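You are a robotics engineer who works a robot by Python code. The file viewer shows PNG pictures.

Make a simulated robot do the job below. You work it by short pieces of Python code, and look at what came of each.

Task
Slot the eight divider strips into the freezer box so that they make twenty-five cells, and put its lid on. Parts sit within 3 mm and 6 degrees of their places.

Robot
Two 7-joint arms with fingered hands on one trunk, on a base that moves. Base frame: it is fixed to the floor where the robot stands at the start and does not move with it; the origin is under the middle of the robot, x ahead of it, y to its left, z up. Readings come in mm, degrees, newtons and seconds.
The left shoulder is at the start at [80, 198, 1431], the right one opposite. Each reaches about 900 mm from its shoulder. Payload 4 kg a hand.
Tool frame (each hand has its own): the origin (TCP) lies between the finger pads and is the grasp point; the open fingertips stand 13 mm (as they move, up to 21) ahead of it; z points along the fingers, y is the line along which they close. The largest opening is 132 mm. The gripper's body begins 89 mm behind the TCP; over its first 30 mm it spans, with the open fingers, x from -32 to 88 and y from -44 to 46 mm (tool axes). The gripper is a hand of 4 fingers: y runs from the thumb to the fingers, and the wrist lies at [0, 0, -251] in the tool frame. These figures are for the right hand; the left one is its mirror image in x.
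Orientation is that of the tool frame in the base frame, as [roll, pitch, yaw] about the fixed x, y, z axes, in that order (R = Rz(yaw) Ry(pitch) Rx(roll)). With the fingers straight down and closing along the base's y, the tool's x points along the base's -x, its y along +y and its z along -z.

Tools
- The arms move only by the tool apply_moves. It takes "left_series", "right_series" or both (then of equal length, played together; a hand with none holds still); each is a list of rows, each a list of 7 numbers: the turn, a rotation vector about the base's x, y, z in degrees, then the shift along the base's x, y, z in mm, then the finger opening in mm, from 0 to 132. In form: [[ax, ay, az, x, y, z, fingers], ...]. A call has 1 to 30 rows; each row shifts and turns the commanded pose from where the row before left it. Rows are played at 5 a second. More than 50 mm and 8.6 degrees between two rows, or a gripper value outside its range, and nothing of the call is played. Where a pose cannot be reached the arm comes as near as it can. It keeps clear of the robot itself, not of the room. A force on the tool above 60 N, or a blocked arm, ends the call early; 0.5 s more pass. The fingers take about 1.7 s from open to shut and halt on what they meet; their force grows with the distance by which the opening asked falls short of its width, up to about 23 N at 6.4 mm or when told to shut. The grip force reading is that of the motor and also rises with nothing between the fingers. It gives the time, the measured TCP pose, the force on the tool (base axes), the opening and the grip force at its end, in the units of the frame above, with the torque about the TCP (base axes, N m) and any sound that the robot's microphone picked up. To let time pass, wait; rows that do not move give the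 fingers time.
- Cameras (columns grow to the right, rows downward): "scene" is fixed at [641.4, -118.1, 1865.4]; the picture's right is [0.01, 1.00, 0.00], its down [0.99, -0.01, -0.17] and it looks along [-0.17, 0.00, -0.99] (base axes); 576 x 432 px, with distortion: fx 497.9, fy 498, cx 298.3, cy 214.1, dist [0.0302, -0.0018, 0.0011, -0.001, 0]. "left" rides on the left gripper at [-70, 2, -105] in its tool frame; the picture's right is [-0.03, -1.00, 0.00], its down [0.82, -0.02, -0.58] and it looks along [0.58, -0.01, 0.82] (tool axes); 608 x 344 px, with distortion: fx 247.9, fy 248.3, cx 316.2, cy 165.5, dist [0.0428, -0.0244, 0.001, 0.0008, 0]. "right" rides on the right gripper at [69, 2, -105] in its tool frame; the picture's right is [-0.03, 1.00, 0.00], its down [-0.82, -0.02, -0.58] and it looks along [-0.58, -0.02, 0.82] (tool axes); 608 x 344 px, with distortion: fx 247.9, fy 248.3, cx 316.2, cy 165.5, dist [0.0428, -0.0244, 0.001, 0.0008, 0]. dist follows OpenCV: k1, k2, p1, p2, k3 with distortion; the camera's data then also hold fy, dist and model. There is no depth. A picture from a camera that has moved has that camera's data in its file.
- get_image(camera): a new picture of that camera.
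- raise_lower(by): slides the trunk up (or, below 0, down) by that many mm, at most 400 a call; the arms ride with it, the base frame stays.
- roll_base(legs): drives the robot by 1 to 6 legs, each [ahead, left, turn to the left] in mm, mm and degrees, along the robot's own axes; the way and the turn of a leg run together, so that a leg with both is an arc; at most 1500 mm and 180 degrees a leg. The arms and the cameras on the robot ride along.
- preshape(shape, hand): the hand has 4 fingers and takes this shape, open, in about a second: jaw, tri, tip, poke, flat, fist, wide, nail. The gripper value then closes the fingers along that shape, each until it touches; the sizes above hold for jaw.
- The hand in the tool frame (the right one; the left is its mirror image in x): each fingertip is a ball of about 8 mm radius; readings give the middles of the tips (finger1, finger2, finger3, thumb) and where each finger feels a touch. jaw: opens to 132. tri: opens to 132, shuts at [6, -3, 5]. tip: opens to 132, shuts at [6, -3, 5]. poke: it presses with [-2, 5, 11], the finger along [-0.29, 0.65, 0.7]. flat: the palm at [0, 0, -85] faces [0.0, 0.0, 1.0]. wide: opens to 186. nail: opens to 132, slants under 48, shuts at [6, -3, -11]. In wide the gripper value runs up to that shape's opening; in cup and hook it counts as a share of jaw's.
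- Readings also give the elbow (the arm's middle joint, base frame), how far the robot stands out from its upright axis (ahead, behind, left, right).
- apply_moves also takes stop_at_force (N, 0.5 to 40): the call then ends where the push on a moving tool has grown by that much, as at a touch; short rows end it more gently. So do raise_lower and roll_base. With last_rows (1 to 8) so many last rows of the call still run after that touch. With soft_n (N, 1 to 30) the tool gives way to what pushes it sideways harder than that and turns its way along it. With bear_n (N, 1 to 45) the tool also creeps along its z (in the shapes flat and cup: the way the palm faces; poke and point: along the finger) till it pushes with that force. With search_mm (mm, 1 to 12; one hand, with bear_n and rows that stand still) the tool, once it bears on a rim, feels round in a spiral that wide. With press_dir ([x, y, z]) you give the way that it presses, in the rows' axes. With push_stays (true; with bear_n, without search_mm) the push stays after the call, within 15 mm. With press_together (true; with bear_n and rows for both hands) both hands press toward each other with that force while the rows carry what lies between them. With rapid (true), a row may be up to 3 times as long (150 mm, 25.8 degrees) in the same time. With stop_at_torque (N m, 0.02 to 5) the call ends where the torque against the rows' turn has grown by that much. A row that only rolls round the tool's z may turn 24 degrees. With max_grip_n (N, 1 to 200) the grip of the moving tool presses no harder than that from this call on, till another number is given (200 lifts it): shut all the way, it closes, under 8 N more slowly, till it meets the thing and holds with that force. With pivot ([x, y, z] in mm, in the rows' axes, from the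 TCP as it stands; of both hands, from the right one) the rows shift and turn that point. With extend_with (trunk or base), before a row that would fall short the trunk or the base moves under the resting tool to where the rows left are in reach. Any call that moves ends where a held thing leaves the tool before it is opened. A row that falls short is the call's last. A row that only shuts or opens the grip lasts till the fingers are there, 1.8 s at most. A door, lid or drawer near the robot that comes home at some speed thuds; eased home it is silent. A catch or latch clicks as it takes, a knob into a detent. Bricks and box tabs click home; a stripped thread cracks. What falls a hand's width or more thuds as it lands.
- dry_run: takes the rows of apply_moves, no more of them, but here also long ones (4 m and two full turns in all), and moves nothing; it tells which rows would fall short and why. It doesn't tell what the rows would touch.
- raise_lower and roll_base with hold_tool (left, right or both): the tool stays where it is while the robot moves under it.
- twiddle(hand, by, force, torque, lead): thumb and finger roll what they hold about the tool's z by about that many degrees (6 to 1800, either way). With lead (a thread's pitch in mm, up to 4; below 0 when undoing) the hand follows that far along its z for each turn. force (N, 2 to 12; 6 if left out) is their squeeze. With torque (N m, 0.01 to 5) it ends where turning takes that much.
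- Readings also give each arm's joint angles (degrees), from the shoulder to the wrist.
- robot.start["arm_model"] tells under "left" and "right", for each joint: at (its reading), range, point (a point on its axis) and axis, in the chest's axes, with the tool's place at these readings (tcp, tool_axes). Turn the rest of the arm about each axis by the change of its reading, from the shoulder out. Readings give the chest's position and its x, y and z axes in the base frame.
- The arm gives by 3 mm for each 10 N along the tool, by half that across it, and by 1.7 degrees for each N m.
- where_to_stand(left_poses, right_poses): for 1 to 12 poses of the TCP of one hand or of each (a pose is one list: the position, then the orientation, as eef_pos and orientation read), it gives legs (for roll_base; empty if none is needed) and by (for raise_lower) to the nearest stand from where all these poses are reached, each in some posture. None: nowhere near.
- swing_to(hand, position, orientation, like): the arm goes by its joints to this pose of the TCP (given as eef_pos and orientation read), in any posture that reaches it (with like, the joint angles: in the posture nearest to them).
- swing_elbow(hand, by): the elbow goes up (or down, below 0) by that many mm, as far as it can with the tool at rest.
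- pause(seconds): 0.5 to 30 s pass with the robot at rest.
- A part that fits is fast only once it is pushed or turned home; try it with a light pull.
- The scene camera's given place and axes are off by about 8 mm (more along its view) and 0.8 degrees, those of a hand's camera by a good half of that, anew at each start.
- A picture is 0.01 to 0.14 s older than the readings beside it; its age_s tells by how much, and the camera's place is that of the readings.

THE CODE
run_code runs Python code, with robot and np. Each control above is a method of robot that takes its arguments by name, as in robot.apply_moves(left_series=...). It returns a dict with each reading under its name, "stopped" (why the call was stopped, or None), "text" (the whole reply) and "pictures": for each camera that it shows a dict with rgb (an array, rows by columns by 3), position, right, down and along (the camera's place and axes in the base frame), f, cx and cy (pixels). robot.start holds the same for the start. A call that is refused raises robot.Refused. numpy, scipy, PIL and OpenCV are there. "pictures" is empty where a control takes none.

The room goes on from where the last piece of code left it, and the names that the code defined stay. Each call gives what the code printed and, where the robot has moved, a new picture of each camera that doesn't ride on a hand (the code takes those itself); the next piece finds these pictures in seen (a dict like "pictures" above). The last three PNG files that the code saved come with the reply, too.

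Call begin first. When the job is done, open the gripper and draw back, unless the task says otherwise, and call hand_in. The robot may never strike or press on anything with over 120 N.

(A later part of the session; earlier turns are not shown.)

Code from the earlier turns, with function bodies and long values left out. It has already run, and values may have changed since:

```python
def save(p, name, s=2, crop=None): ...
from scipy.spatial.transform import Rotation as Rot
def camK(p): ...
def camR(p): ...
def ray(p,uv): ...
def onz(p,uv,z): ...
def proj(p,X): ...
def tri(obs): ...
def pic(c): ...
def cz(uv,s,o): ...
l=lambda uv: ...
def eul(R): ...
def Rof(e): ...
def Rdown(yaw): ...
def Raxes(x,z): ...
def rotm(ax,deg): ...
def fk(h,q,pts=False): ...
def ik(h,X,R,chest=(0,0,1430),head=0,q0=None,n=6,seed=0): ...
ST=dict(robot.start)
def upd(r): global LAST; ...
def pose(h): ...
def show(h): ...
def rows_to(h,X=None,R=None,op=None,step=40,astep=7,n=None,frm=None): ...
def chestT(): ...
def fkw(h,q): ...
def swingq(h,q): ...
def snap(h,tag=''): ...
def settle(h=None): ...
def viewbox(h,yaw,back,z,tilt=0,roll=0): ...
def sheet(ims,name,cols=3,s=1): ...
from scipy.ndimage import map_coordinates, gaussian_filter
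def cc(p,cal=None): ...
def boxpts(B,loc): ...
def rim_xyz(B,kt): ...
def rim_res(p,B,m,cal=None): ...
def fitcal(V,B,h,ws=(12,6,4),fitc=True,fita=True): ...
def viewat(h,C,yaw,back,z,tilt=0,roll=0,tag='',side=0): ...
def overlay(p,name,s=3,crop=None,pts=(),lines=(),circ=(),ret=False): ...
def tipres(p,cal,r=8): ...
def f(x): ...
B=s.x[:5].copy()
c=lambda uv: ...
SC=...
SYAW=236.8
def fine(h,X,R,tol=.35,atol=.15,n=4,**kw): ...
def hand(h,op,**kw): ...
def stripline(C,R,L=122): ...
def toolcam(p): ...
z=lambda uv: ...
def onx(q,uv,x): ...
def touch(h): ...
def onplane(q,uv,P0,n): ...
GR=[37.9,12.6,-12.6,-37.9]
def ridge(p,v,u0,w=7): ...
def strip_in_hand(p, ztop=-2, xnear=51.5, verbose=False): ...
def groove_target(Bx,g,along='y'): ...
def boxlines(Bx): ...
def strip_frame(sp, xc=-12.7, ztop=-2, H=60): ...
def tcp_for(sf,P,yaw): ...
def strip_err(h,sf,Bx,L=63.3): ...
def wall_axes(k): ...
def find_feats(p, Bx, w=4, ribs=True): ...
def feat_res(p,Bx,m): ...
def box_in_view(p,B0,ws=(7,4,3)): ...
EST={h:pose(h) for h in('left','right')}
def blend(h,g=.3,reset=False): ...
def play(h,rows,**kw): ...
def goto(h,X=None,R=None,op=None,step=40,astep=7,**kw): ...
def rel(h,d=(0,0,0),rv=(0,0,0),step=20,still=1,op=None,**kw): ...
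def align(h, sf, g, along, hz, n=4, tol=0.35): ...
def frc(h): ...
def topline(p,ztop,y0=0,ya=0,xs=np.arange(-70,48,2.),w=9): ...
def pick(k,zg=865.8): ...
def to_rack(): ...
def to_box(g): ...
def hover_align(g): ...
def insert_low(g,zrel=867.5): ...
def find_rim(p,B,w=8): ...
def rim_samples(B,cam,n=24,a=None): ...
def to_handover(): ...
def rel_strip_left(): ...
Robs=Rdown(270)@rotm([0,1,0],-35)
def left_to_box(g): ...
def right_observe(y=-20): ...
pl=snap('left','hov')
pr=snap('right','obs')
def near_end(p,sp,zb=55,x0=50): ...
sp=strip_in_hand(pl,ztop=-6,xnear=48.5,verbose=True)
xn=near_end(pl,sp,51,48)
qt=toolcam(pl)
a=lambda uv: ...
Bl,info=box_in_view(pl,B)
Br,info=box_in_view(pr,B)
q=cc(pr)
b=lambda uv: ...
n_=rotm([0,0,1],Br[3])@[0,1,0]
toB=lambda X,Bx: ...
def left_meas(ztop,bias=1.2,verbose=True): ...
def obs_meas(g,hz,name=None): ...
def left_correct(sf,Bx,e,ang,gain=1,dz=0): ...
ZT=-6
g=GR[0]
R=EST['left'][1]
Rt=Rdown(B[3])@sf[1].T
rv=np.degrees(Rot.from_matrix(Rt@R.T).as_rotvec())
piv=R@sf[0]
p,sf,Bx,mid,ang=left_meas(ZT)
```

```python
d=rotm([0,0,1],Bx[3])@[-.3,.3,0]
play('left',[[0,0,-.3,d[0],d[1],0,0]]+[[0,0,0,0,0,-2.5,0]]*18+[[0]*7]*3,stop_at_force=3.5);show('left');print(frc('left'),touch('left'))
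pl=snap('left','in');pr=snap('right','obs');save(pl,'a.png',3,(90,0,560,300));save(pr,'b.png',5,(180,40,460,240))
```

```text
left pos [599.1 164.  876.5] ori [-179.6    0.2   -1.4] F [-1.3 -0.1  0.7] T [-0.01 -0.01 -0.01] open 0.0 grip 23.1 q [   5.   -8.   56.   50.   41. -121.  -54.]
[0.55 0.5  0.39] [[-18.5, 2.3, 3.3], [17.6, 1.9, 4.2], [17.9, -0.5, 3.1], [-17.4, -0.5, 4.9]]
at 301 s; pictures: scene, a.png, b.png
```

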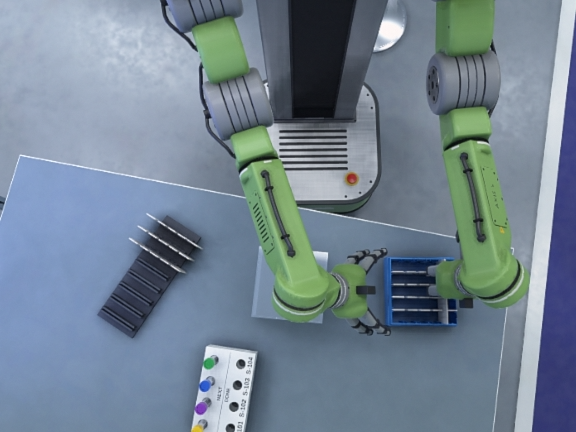

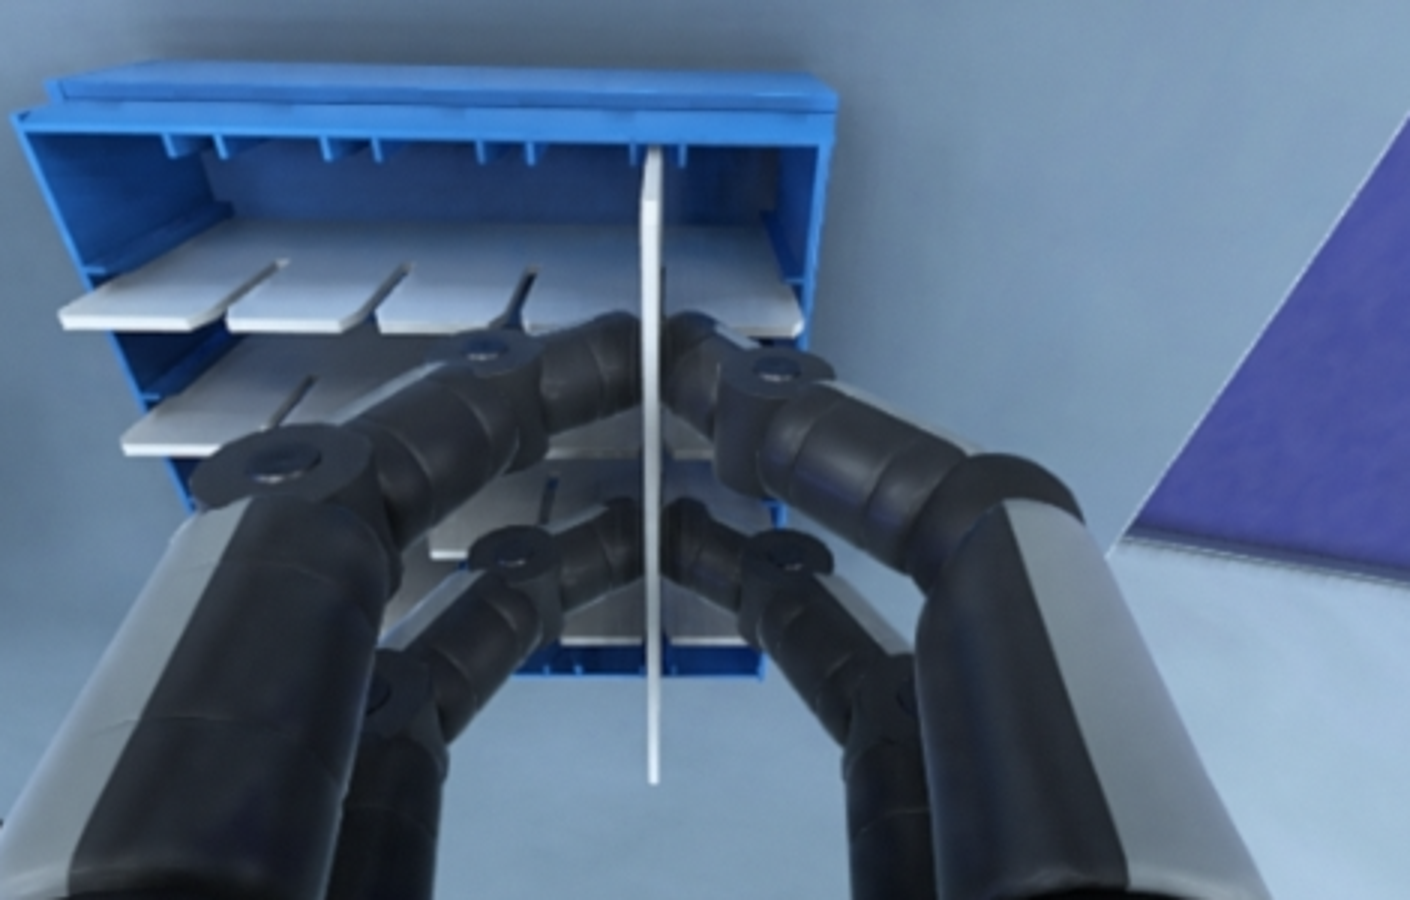

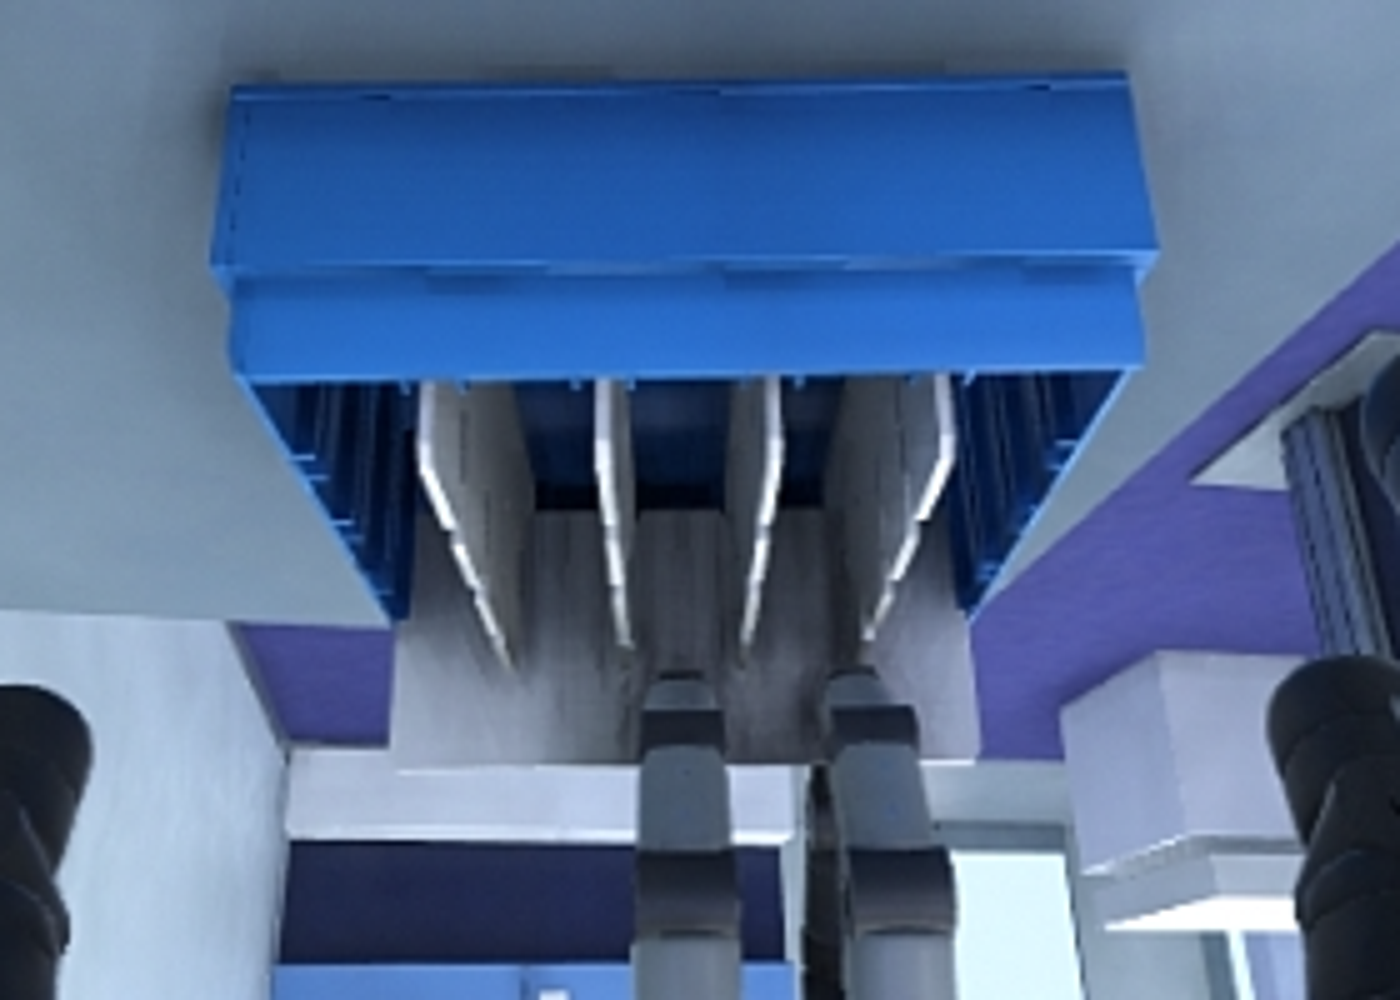

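```python
rel('left',(0,0,-2),still=2,stop_at_force=2)
play('left',[[0]*6+[8]]*3);print(touch('left'));print([l_ for l_ in LAST['text'].split('\n') if 'sound' in l_ or 'heard' in l_])
rel('left',(0,0,15),step=5,still=0);rel('left',(0,0,40),step=14,still=2,op=30)
pl=snap('left','chk');pr=snap('right','obs');Bx,info=box_in_view(pl,B);print(Bx,info)
overlay(pl,'a.png',3,(90,0,560,300),lines=[boxpts(Bx,[[-61,g,14.5],[61,g,14.5]])]);save(pr,'b.png',5,(180,40,460,240))
```

```text
STOPPED: stopped in row 2 (left hand): the force on the tool changed by as much as was asked; the commanded pose now lies on the row's line, as far along as the tool got
[[-20.8, 7.6, 12.9], None, None, None]
[]
[616.54 125.74 845.58  -1.33  66.04] [(15, -0.0, 0.15), (11, -0.02, 0.06), (8, -0.06, 0.25)]
at 306 s; pictures: scene, a.png, b.png
```

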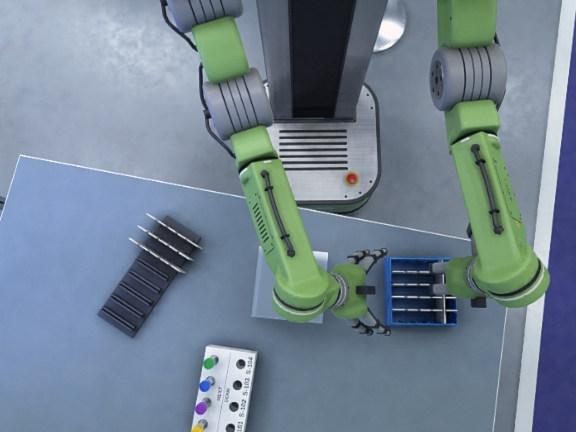

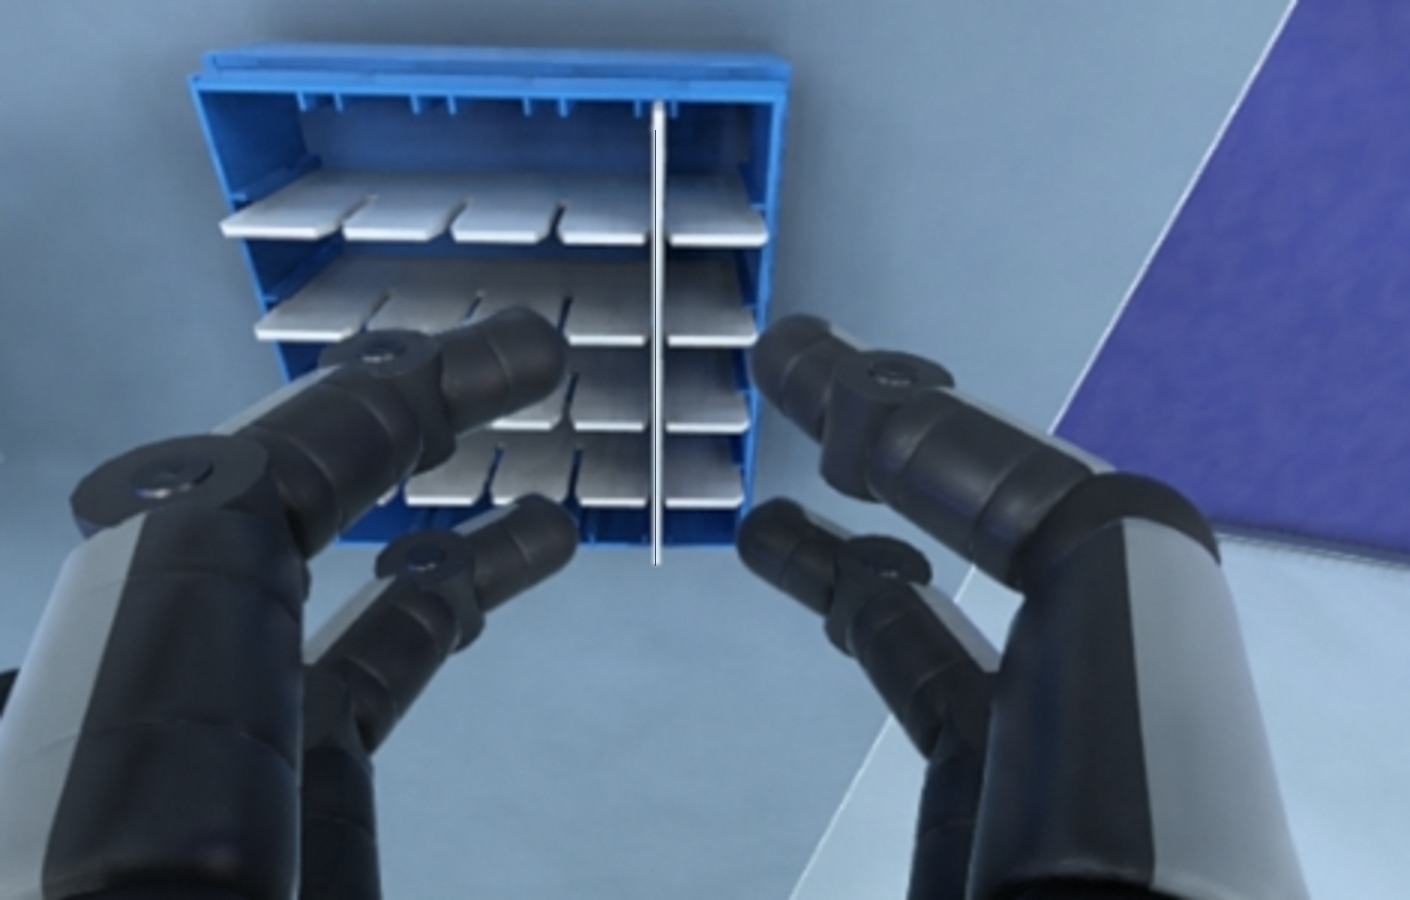

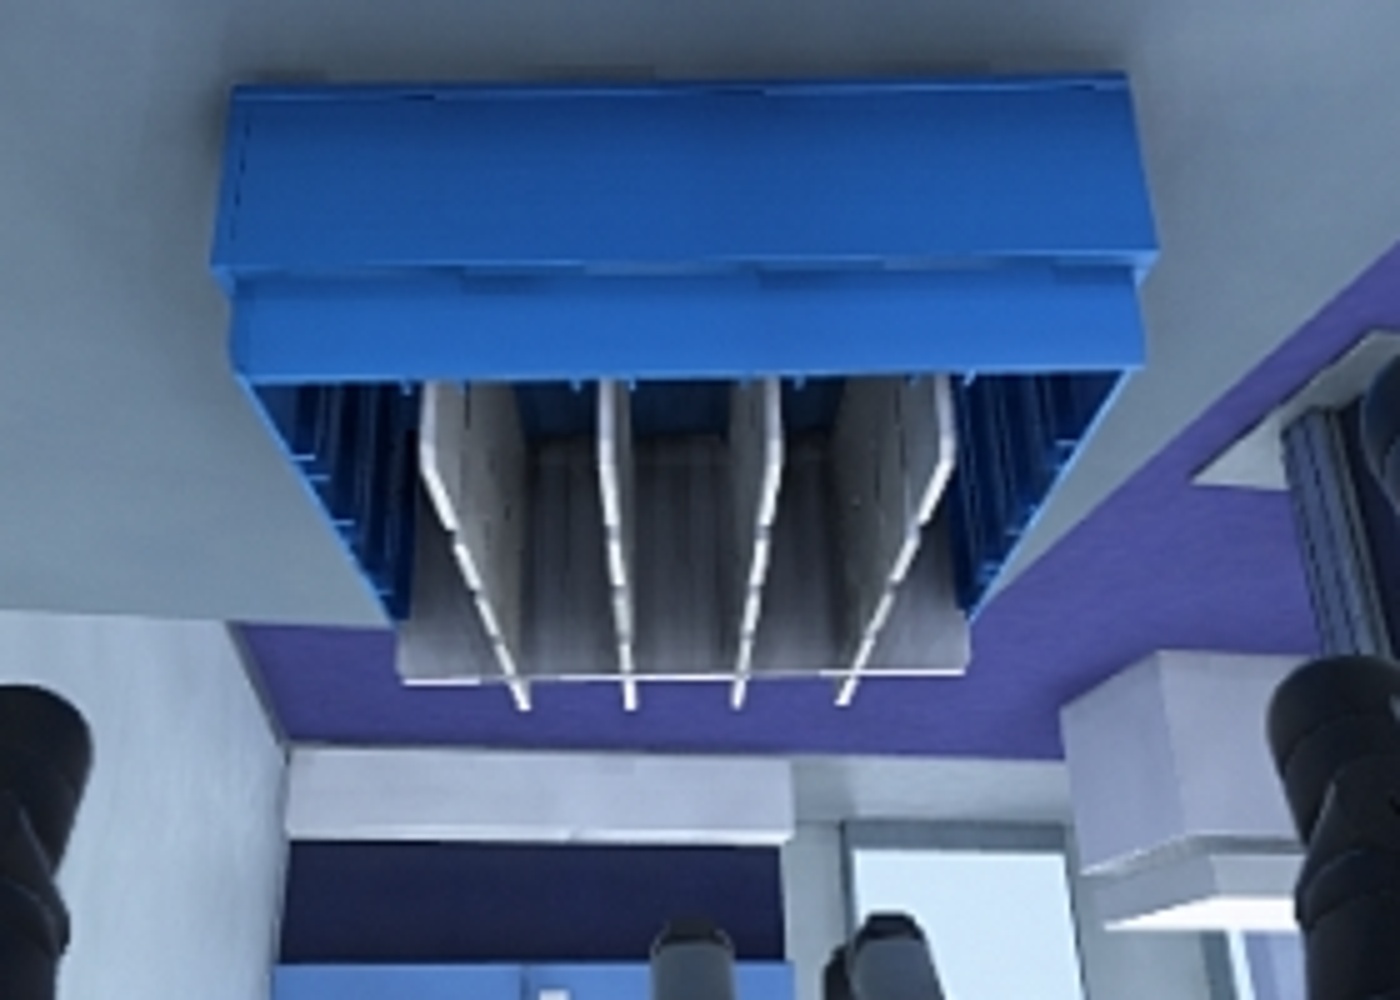

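```python
for k in(1,2,3): SC[k]=tuple(np.array(SC[k])-Rdown(SYAW)[:2,0]*1.7-Rdown(SYAW)[:2,1]*2.0)
def leave_observe():
    goto('right',(617,-100,980),Robs,step=25)
    goto('right',(620,-260,985),Rdown(250),op=12)
    goto('left',(570,200,1000),Rdown(0),op=20)
leave_observe()
ok=pick(3,865.0);print(ok)
if ok:
    print(to_handover())
    pl=snap('left','ho');save(pl,'a.png',4,(160,0,470,290));save(pic('scene'),'b.png',8,(290,205,400,320))
    print(topline(pl,35,xs=np.arange(-10,48,2.)),rel_strip_left())
```

```text
hover y0 1.85 yaw 1.06 n 51
right pos [ 531.5 -424.3  865.3] ori [-179.8    0.  -122.2] F [-0.3  0.3  0.7] T [0.04 0.03 0.03] open 7.4 grip 0.1 q [  23.  -15.   52.   63.   43. -124. -128.]
[None, [-18.4, 30.7, -0.8], None, None]
23.3 [[18.5, 0.9, 3.2], [-18.6, 1.3, 4.1], [-17.7, -1.2, 4.3], [17.9, -0.9, 4.0]]
right pos [ 530.5 -424.2  981.7] ori [-179.7    0.  -122.2] F [-0.1  0.1 -0.1] T [-0.01  0.03  0.01] open 0.1 grip 22.9 q [  23.  -21.   75.   59.   61. -149. -110.]
True
right pos [ 559.9  -99.4 1059.1] ori [ 89.9  -0.1 179.7] F [-0.2  0.4  0.4] T [-0.02 -0.01  0.03] open 0.1 grip 22.5 q [  12.  -19.   74.   24.  133. -127.  -56.]
left pos [ 561.1   -5.6 1057.2] ori [90.1  0.1  0. ] F [ 0.5  0.7 -0.2] T [ 0.05 -0.01  0.  ] open 21.0 grip 0.2 q [  17.  -15.   77.   15.  136. -135.  -53.]
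[90.0, -70.1, 1376.3]
True
(np.float64(2.4084149952263654), np.float64(-0.004493999808248828), 22) [array([-48.32,   2.91,  34.27]), array([74.28,  1.5 , 34.42])]
at 332 s; pictures: scene, a.png, b.png
```

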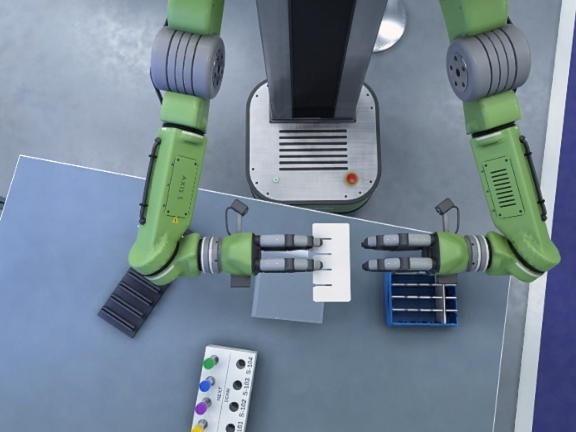

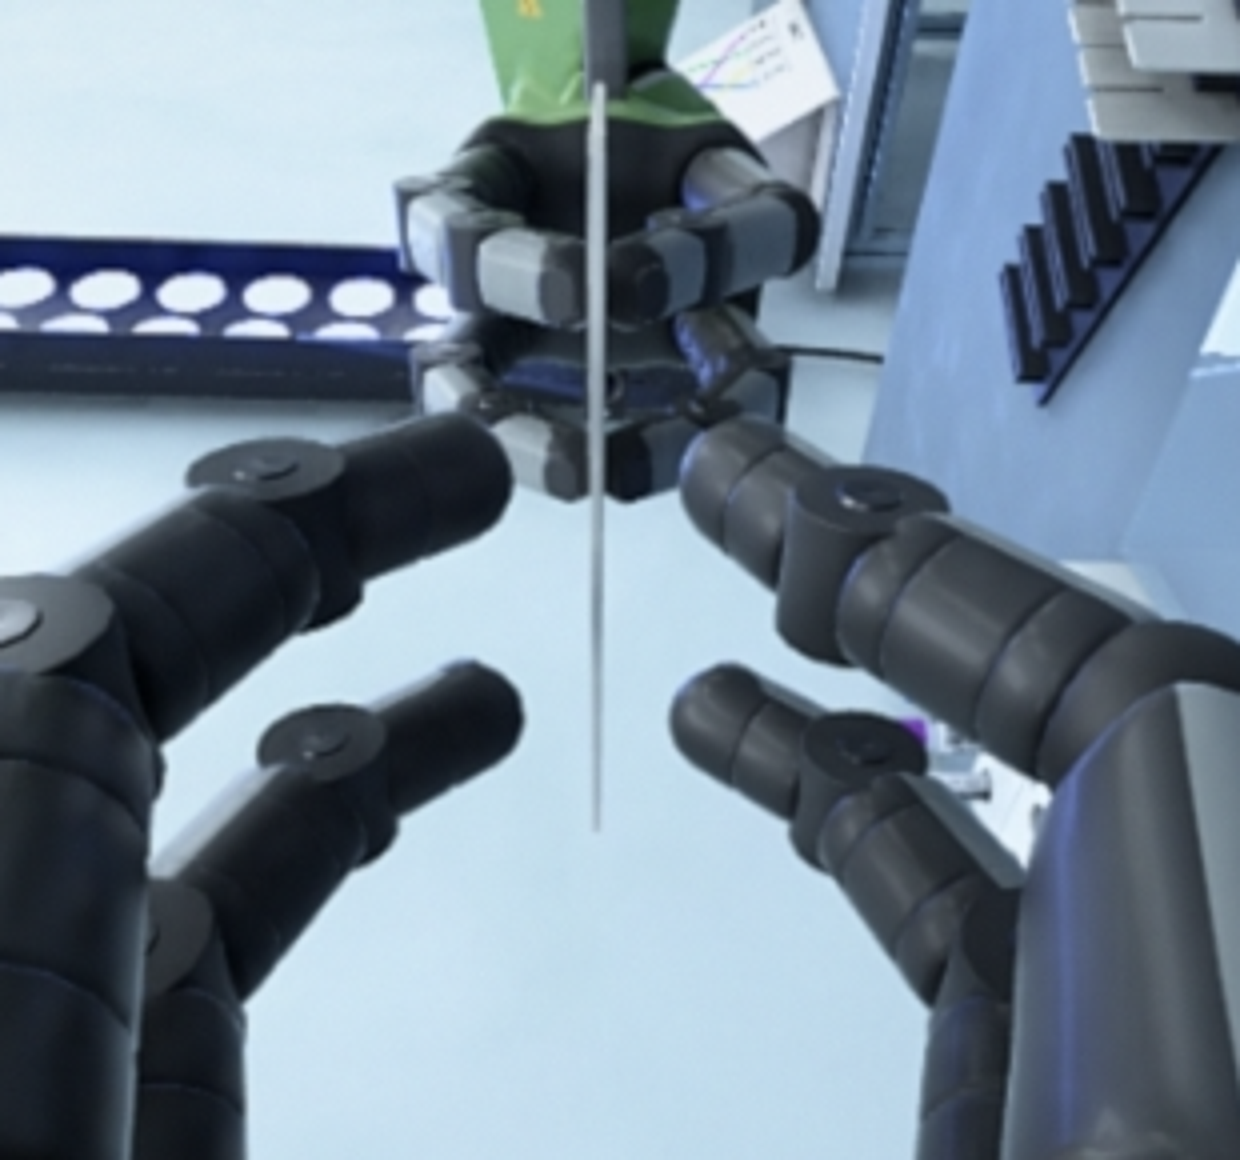

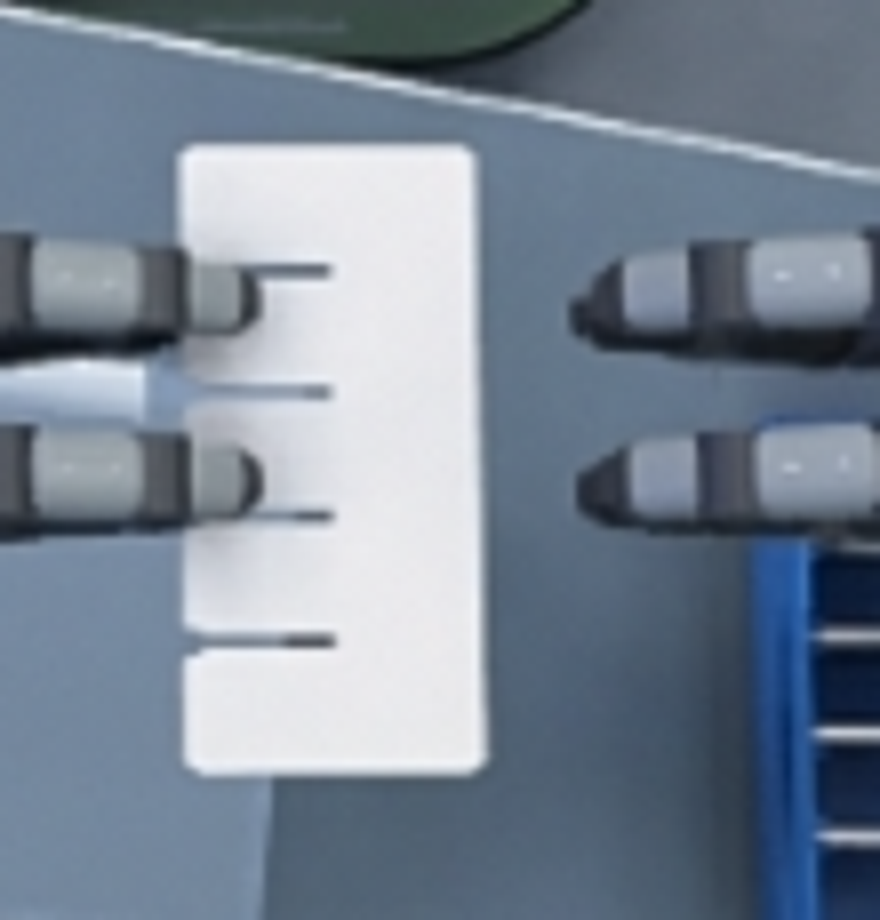

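```python
def ho_approach(dx,dy,dz):
    Rl=EST['left'][1]
    rel('left',Rl@[dx,dy,dz-24],rv=Rl@[0,0,-.3],still=0)
    rel('left',Rl@[0,0,24],step=5,still=2,stop_at_force=3);show('left');print(touch('left'))
    pl=snap('left','ho');save(pl,'a.png',4,(160,0,470,290));save(pic('scene'),'b.png',8,(290,205,400,320))
    us=[ridge(pl,v,309,12)[0] for v in (70,78,86,94)];print('strip column',np.round(us,1))
    return np.median(us)
def ho_close(dy):
    Rl=EST['left'][1]
    play('left',[[0,0,0,*(Rl@[0,dy,0]),10]]+[[0]*6+[0]]*3);show('left');print(touch('left'))
    tl=touch('left')
    if tl and all(t is not None for t in tl) and ST['left_finger_force']>15:
        play('right',[[0]*6+[16]]*2)
        rel('right',(0,-40,0),step=10,still=1)
        save(pic('scene'),'c.png',8,(290,205,400,320))
        return True
    return False
u_=ho_approach(-3,.6,39.5)
```

```text
left pos [ 557.8  -45.1 1061. ] ori [90.1  0.1  0. ] F [-0.2 -0.5  0.1] T [0.01 0.02 0.  ] open 21.0 grip 0.0 q [  12.  -20.   78.   20.  132. -126.  -58.]
None
strip column [310.7 310.6 310.5 310.5]
at 335 s; pictures: scene, a.png, b.png
```

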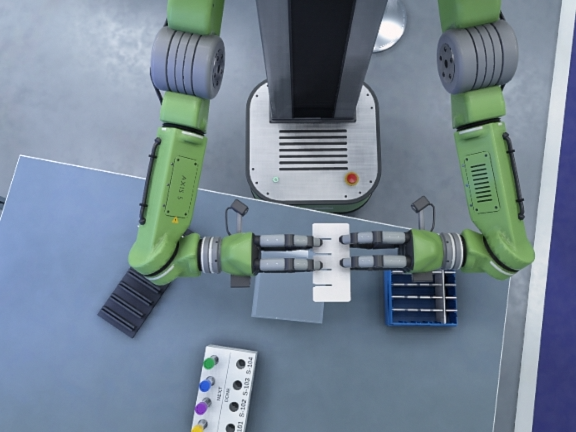

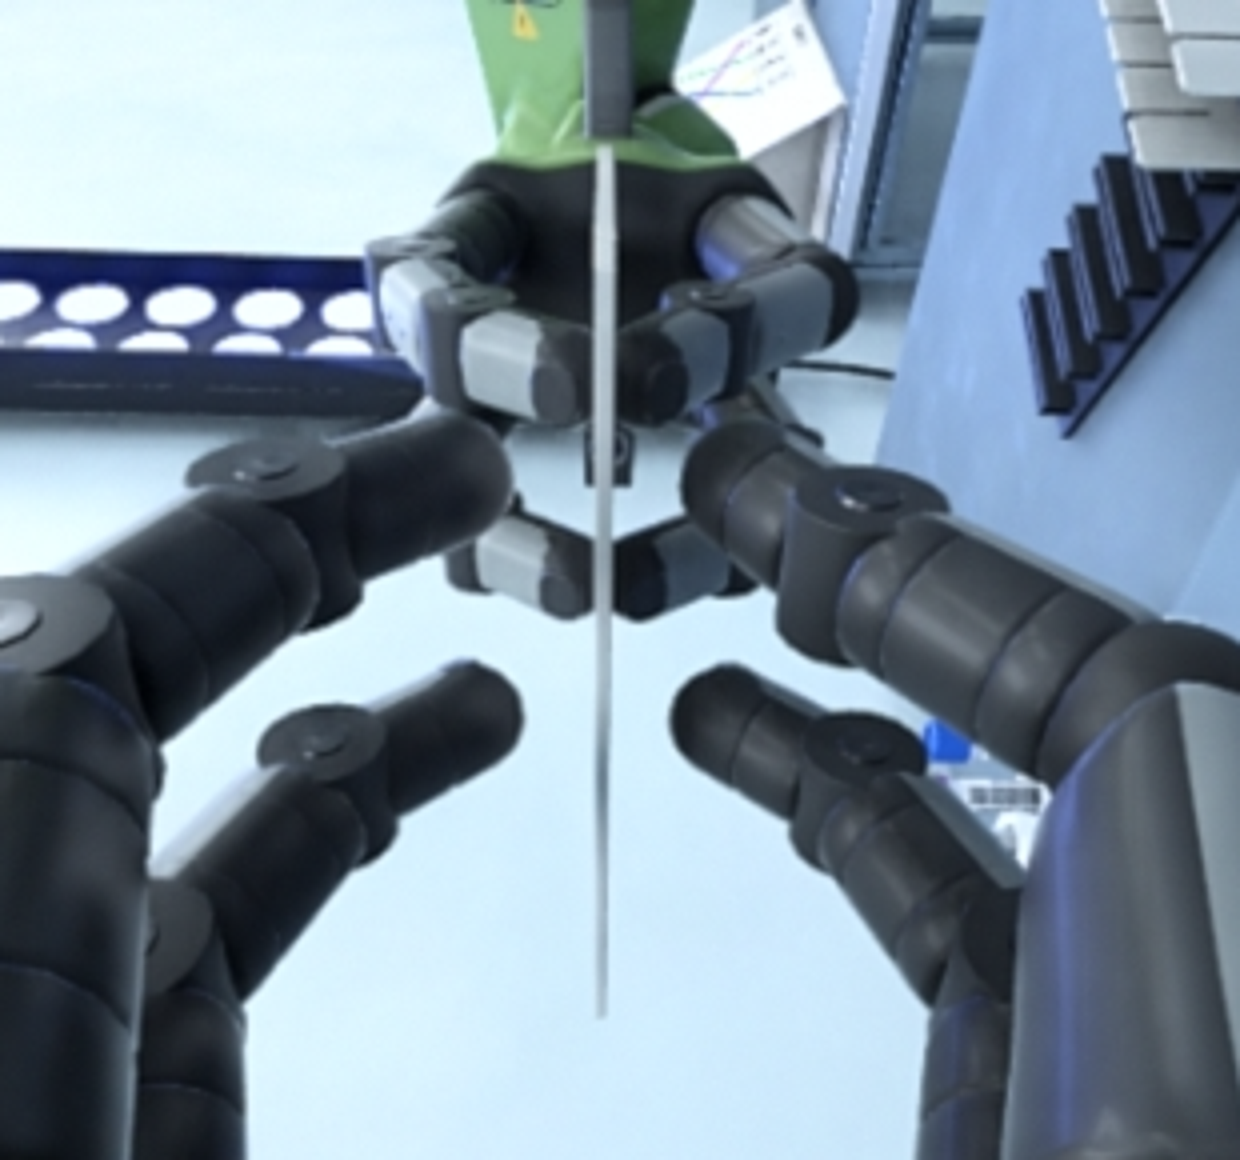

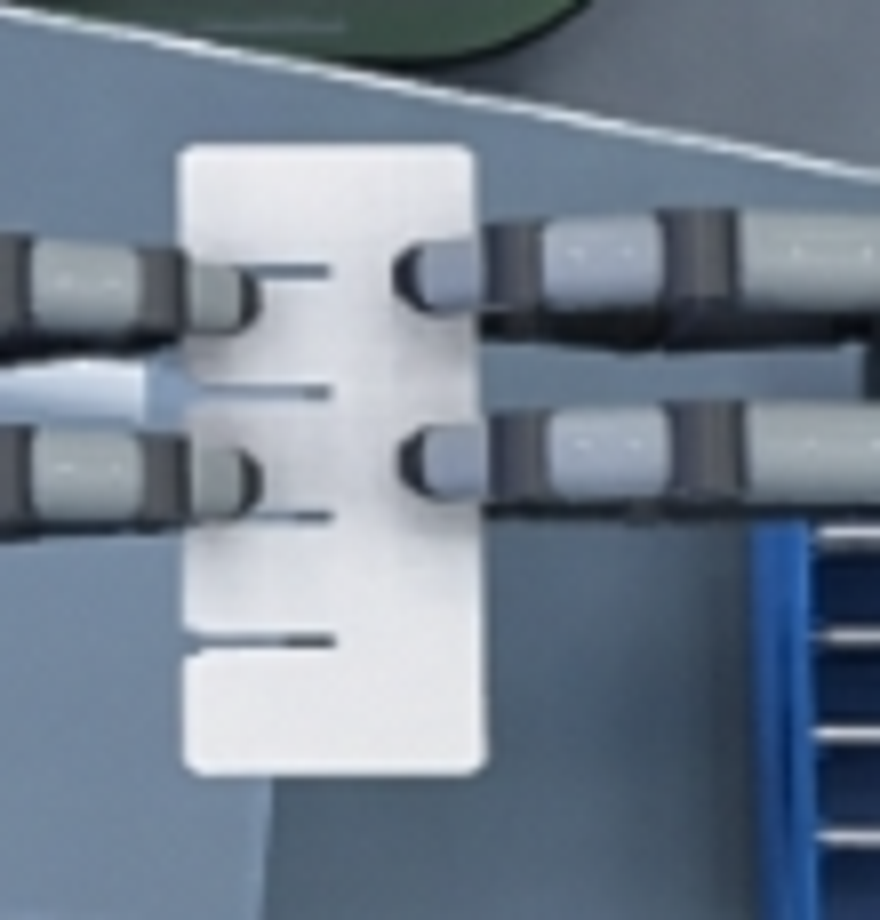

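```python
def upper_align(g,ZT,yobs):
    left_to_box(g)
    if not right_observe(yobs):return
    p,sf,Bx,mid,ang=left_meas(ZT)
    R=EST['left'][1];Rt=Rdown(B[3])@sf[1].T
    rv=np.degrees(Rot.from_matrix(Rt@R.T).as_rotvec())
    rel('left',rotm([0,0,1],Bx[3])@(np.array([0,g,21.5])-mid)+R@sf[0]-Rt@sf[0],rv,still=2,step=6)
    p,sf,Bx,mid,ang=left_meas(ZT);dx=obs_meas(g,mid[2],'b.png')
    overlay(p,'a.png',3,(90,0,560,300),lines=boxlines(Bx)+[boxpts(Bx,[[-64,g,0],[-50,g,0]])])
    return sf,Bx,mid,ang,dx
ok=ho_close(-.6);print(ok)
if ok:
    g=GR[1];ZT=-3.5;sf,Bx,mid,ang,dx=upper_align(g,ZT,10)
```

```text
left pos [ 557.7  -45.2 1061.1] ori [90.1  0.1 -0.1] F [-0.1 -2.1 -1.2] T [-0.02 -0.01 -0.03] open 8.9 grip 23.3 q [  12.  -20.   78.   20.  132. -126.  -58.]
[[-17.5, 0.7, 2.2], [17.9, 0.6, 1.8], [17.9, -0.8, 1.7], [-18.0, -0.9, 1.8]]
True
left pos [602.9 139.  935.7] ori [-179.8   -0.2   -1. ] F [-0.4 -0.8 -0.8] T [ 0.   -0.04 -0.02] open 9.0 grip 23.4 q [   2.  -10.   66.   49.   48. -132.  -44.]
right pos [617.6  10.2 905. ] ori [179.8  35.  -90. ] F [ 0.2 -0.1 -0.9] T [ 0.01 -0.02  0.03] open 131.3 grip 0.0 q [ -17.    5.   42.   50.   66. -104. -131.]
strip y0 -0.83 yaw 0.33 roll 1.13 n 54 16
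  xn -50.35 mid [ 0.99 13.02 33.34] yaw -0.16 [615.79 125.81 845.89  -1.17] [22, 12, 10]
strip y0 -1.02 yaw 0.32 roll 1.00 n 54 16
  xn -50.52 mid [ 0.35 13.14 20.68] yaw -0.04 [615.45 126.21 846.51  -1.27] [20, 11, 9]
  obs slots [ 0.76  1.11 -0.23  0.04] lower [-1.12 -0.37  0.55  1.25] diff 0.32 [616.04 128.05 848.28  -1.26]
at 355 s; pictures: scene, c.png, b.png, a.png
```

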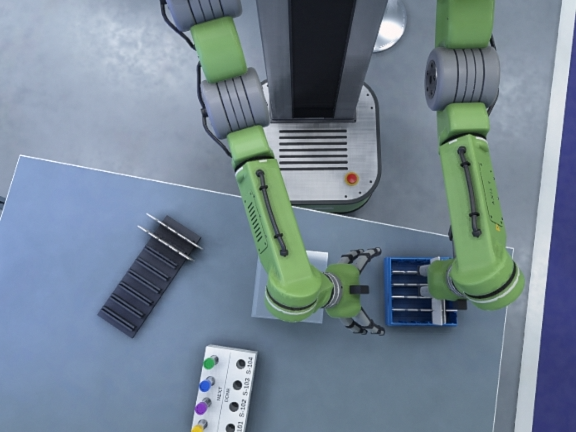

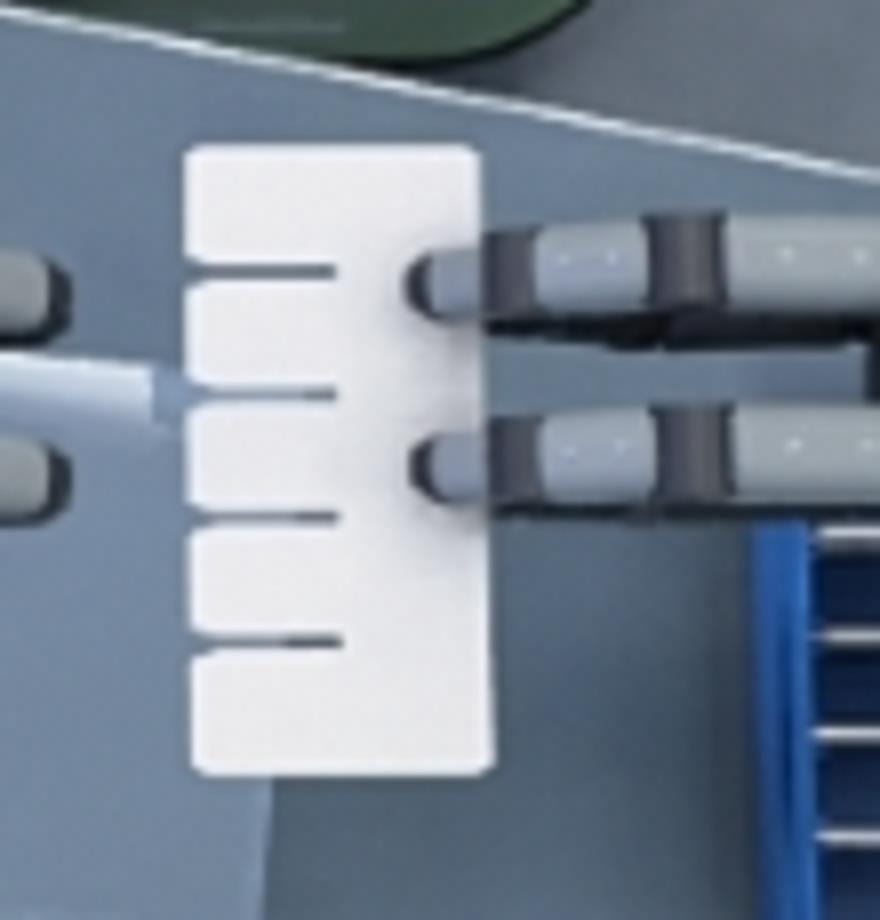

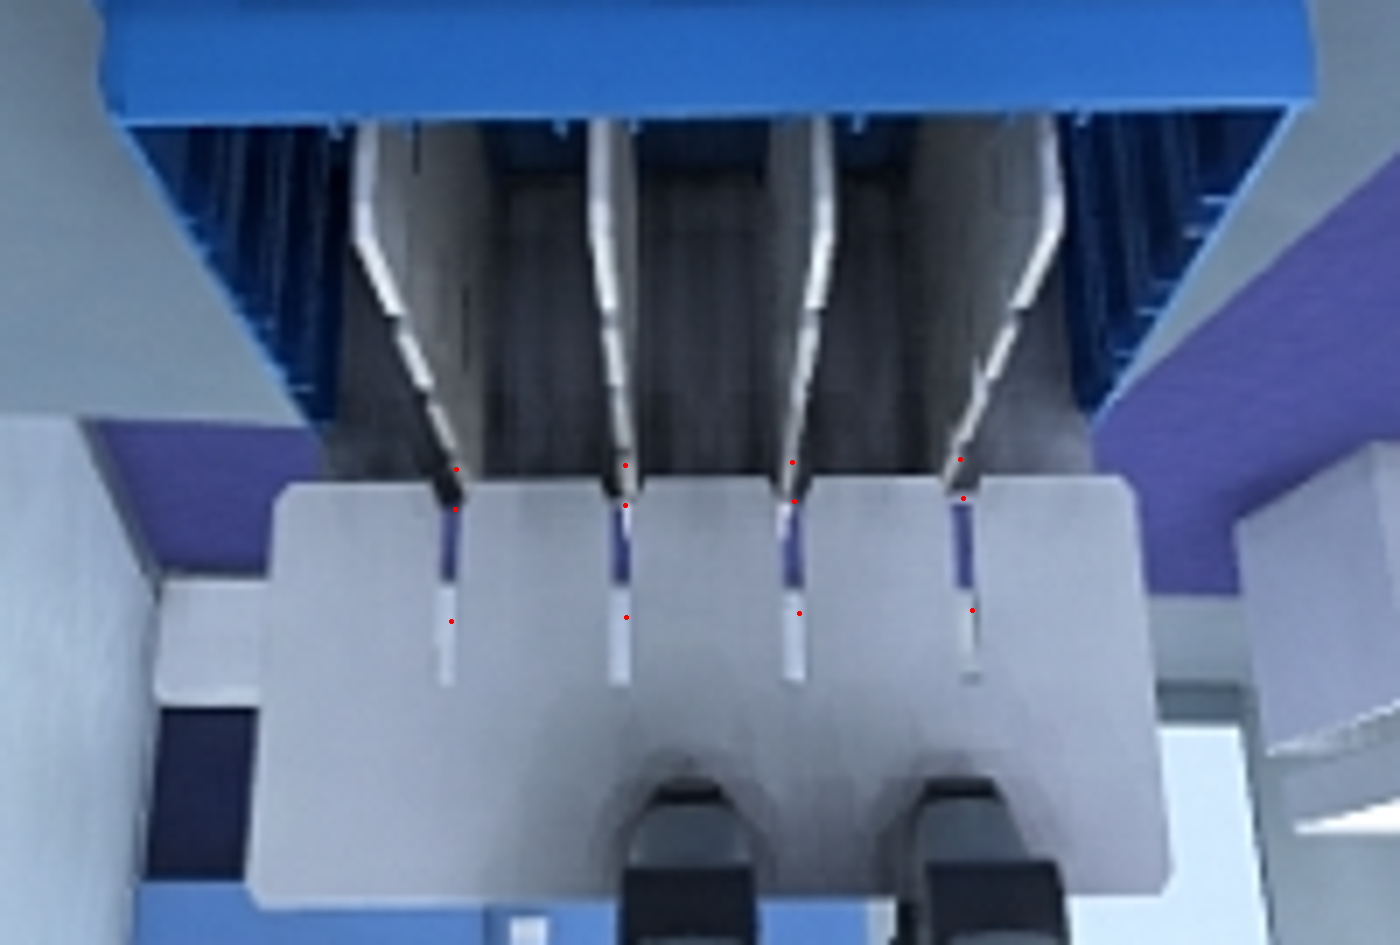

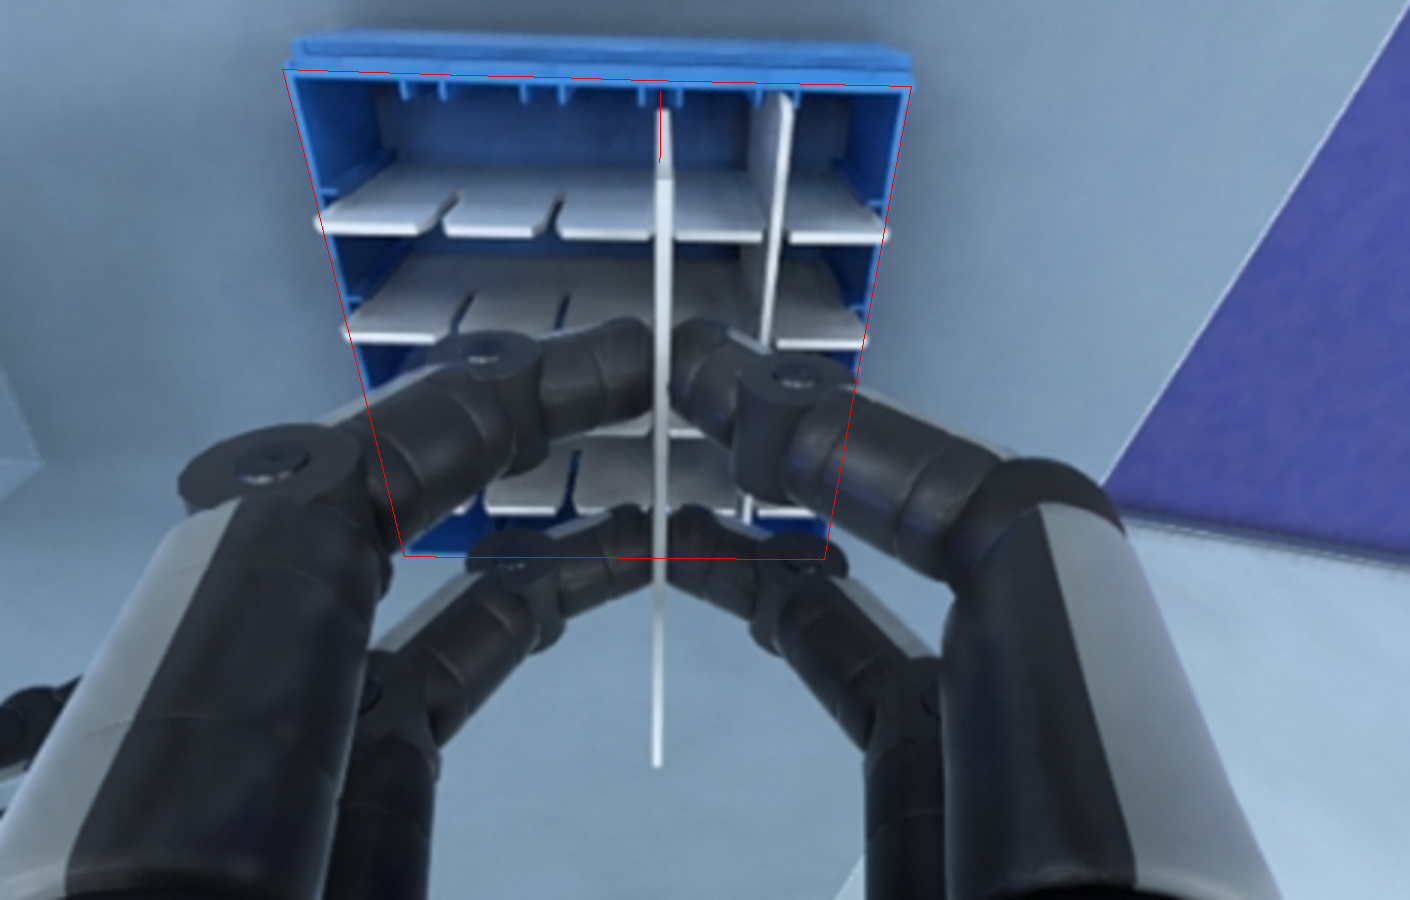

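```python
def upper_insert(g,Bx,mid,ang,dx,zrel=877.5):
    d=rotm([0,0,1],Bx[3])@[-.6*dx,.6*(g-mid[1]),0]
    z0=EST['left'][0][2];n=int((z0-zrel)/2.5)+1
    play('left',[[0,0,-.6*ang,d[0],d[1],0,0]]+[[0,0,0,0,0,(zrel-z0)/n,0]]*n+[[0]*7]*3,stop_at_force=3.5);show('left');print(frc('left'),touch('left'))
    pl=snap('left','in');save(pl,'c.png',3,(90,0,560,300))
    if ST['stopped'] and ST['left_eef_pos'][2]>zrel+2.5:
        pr=snap('right','obs');save(pr,'b.png',5,(180,40,460,240));return False
    play('left',[[0]*6+[14]]*3);print(touch('left'))
    rel('left',(0,0,15),step=5,still=0);rel('left',(0,0,40),step=14,still=2,op=40)
    pl=snap('left','chk');pr=snap('right','obs');Bx,info=box_in_view(pl,B);print(Bx,info)
    overlay(pl,'a.png',3,(90,0,560,300),lines=[boxpts(Bx,[[-61,g,14.5],[61,g,14.5]])]);save(pr,'b.png',5,(180,40,460,240))
    return True
print(upper_insert(g,Bx,mid,ang,dx))
```

```text
left pos [600.  139.4 877.6] ori [-179.1    0.1   -1. ] F [ 0.7 -0.1  0.5] T [-0.04  0.03  0.01] open 9.0 grip 23.3 q [   1.   -9.   58.   49.   40. -120.  -51.]
[-0.11 -0.05 -0.15] [[-17.7, 0.9, 2.7], [17.1, 1.1, 1.7], [18.4, -1.2, 2.2], [-17.1, -1.2, 2.4]]
[[-18.3, 0.1, 1.8], [18.5, 1.6, 2.0], [18.5, -1.1, 2.4], [-18.4, -1.4, 1.2]]
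[616.57 125.74 847.39  -1.28  66.04] [(20, -0.05, 0.18), (11, 0.07, 0.04), (10, -0.04, 0.48)]
True
at 364 s; pictures: scene, c.png, a.png, b.png
```

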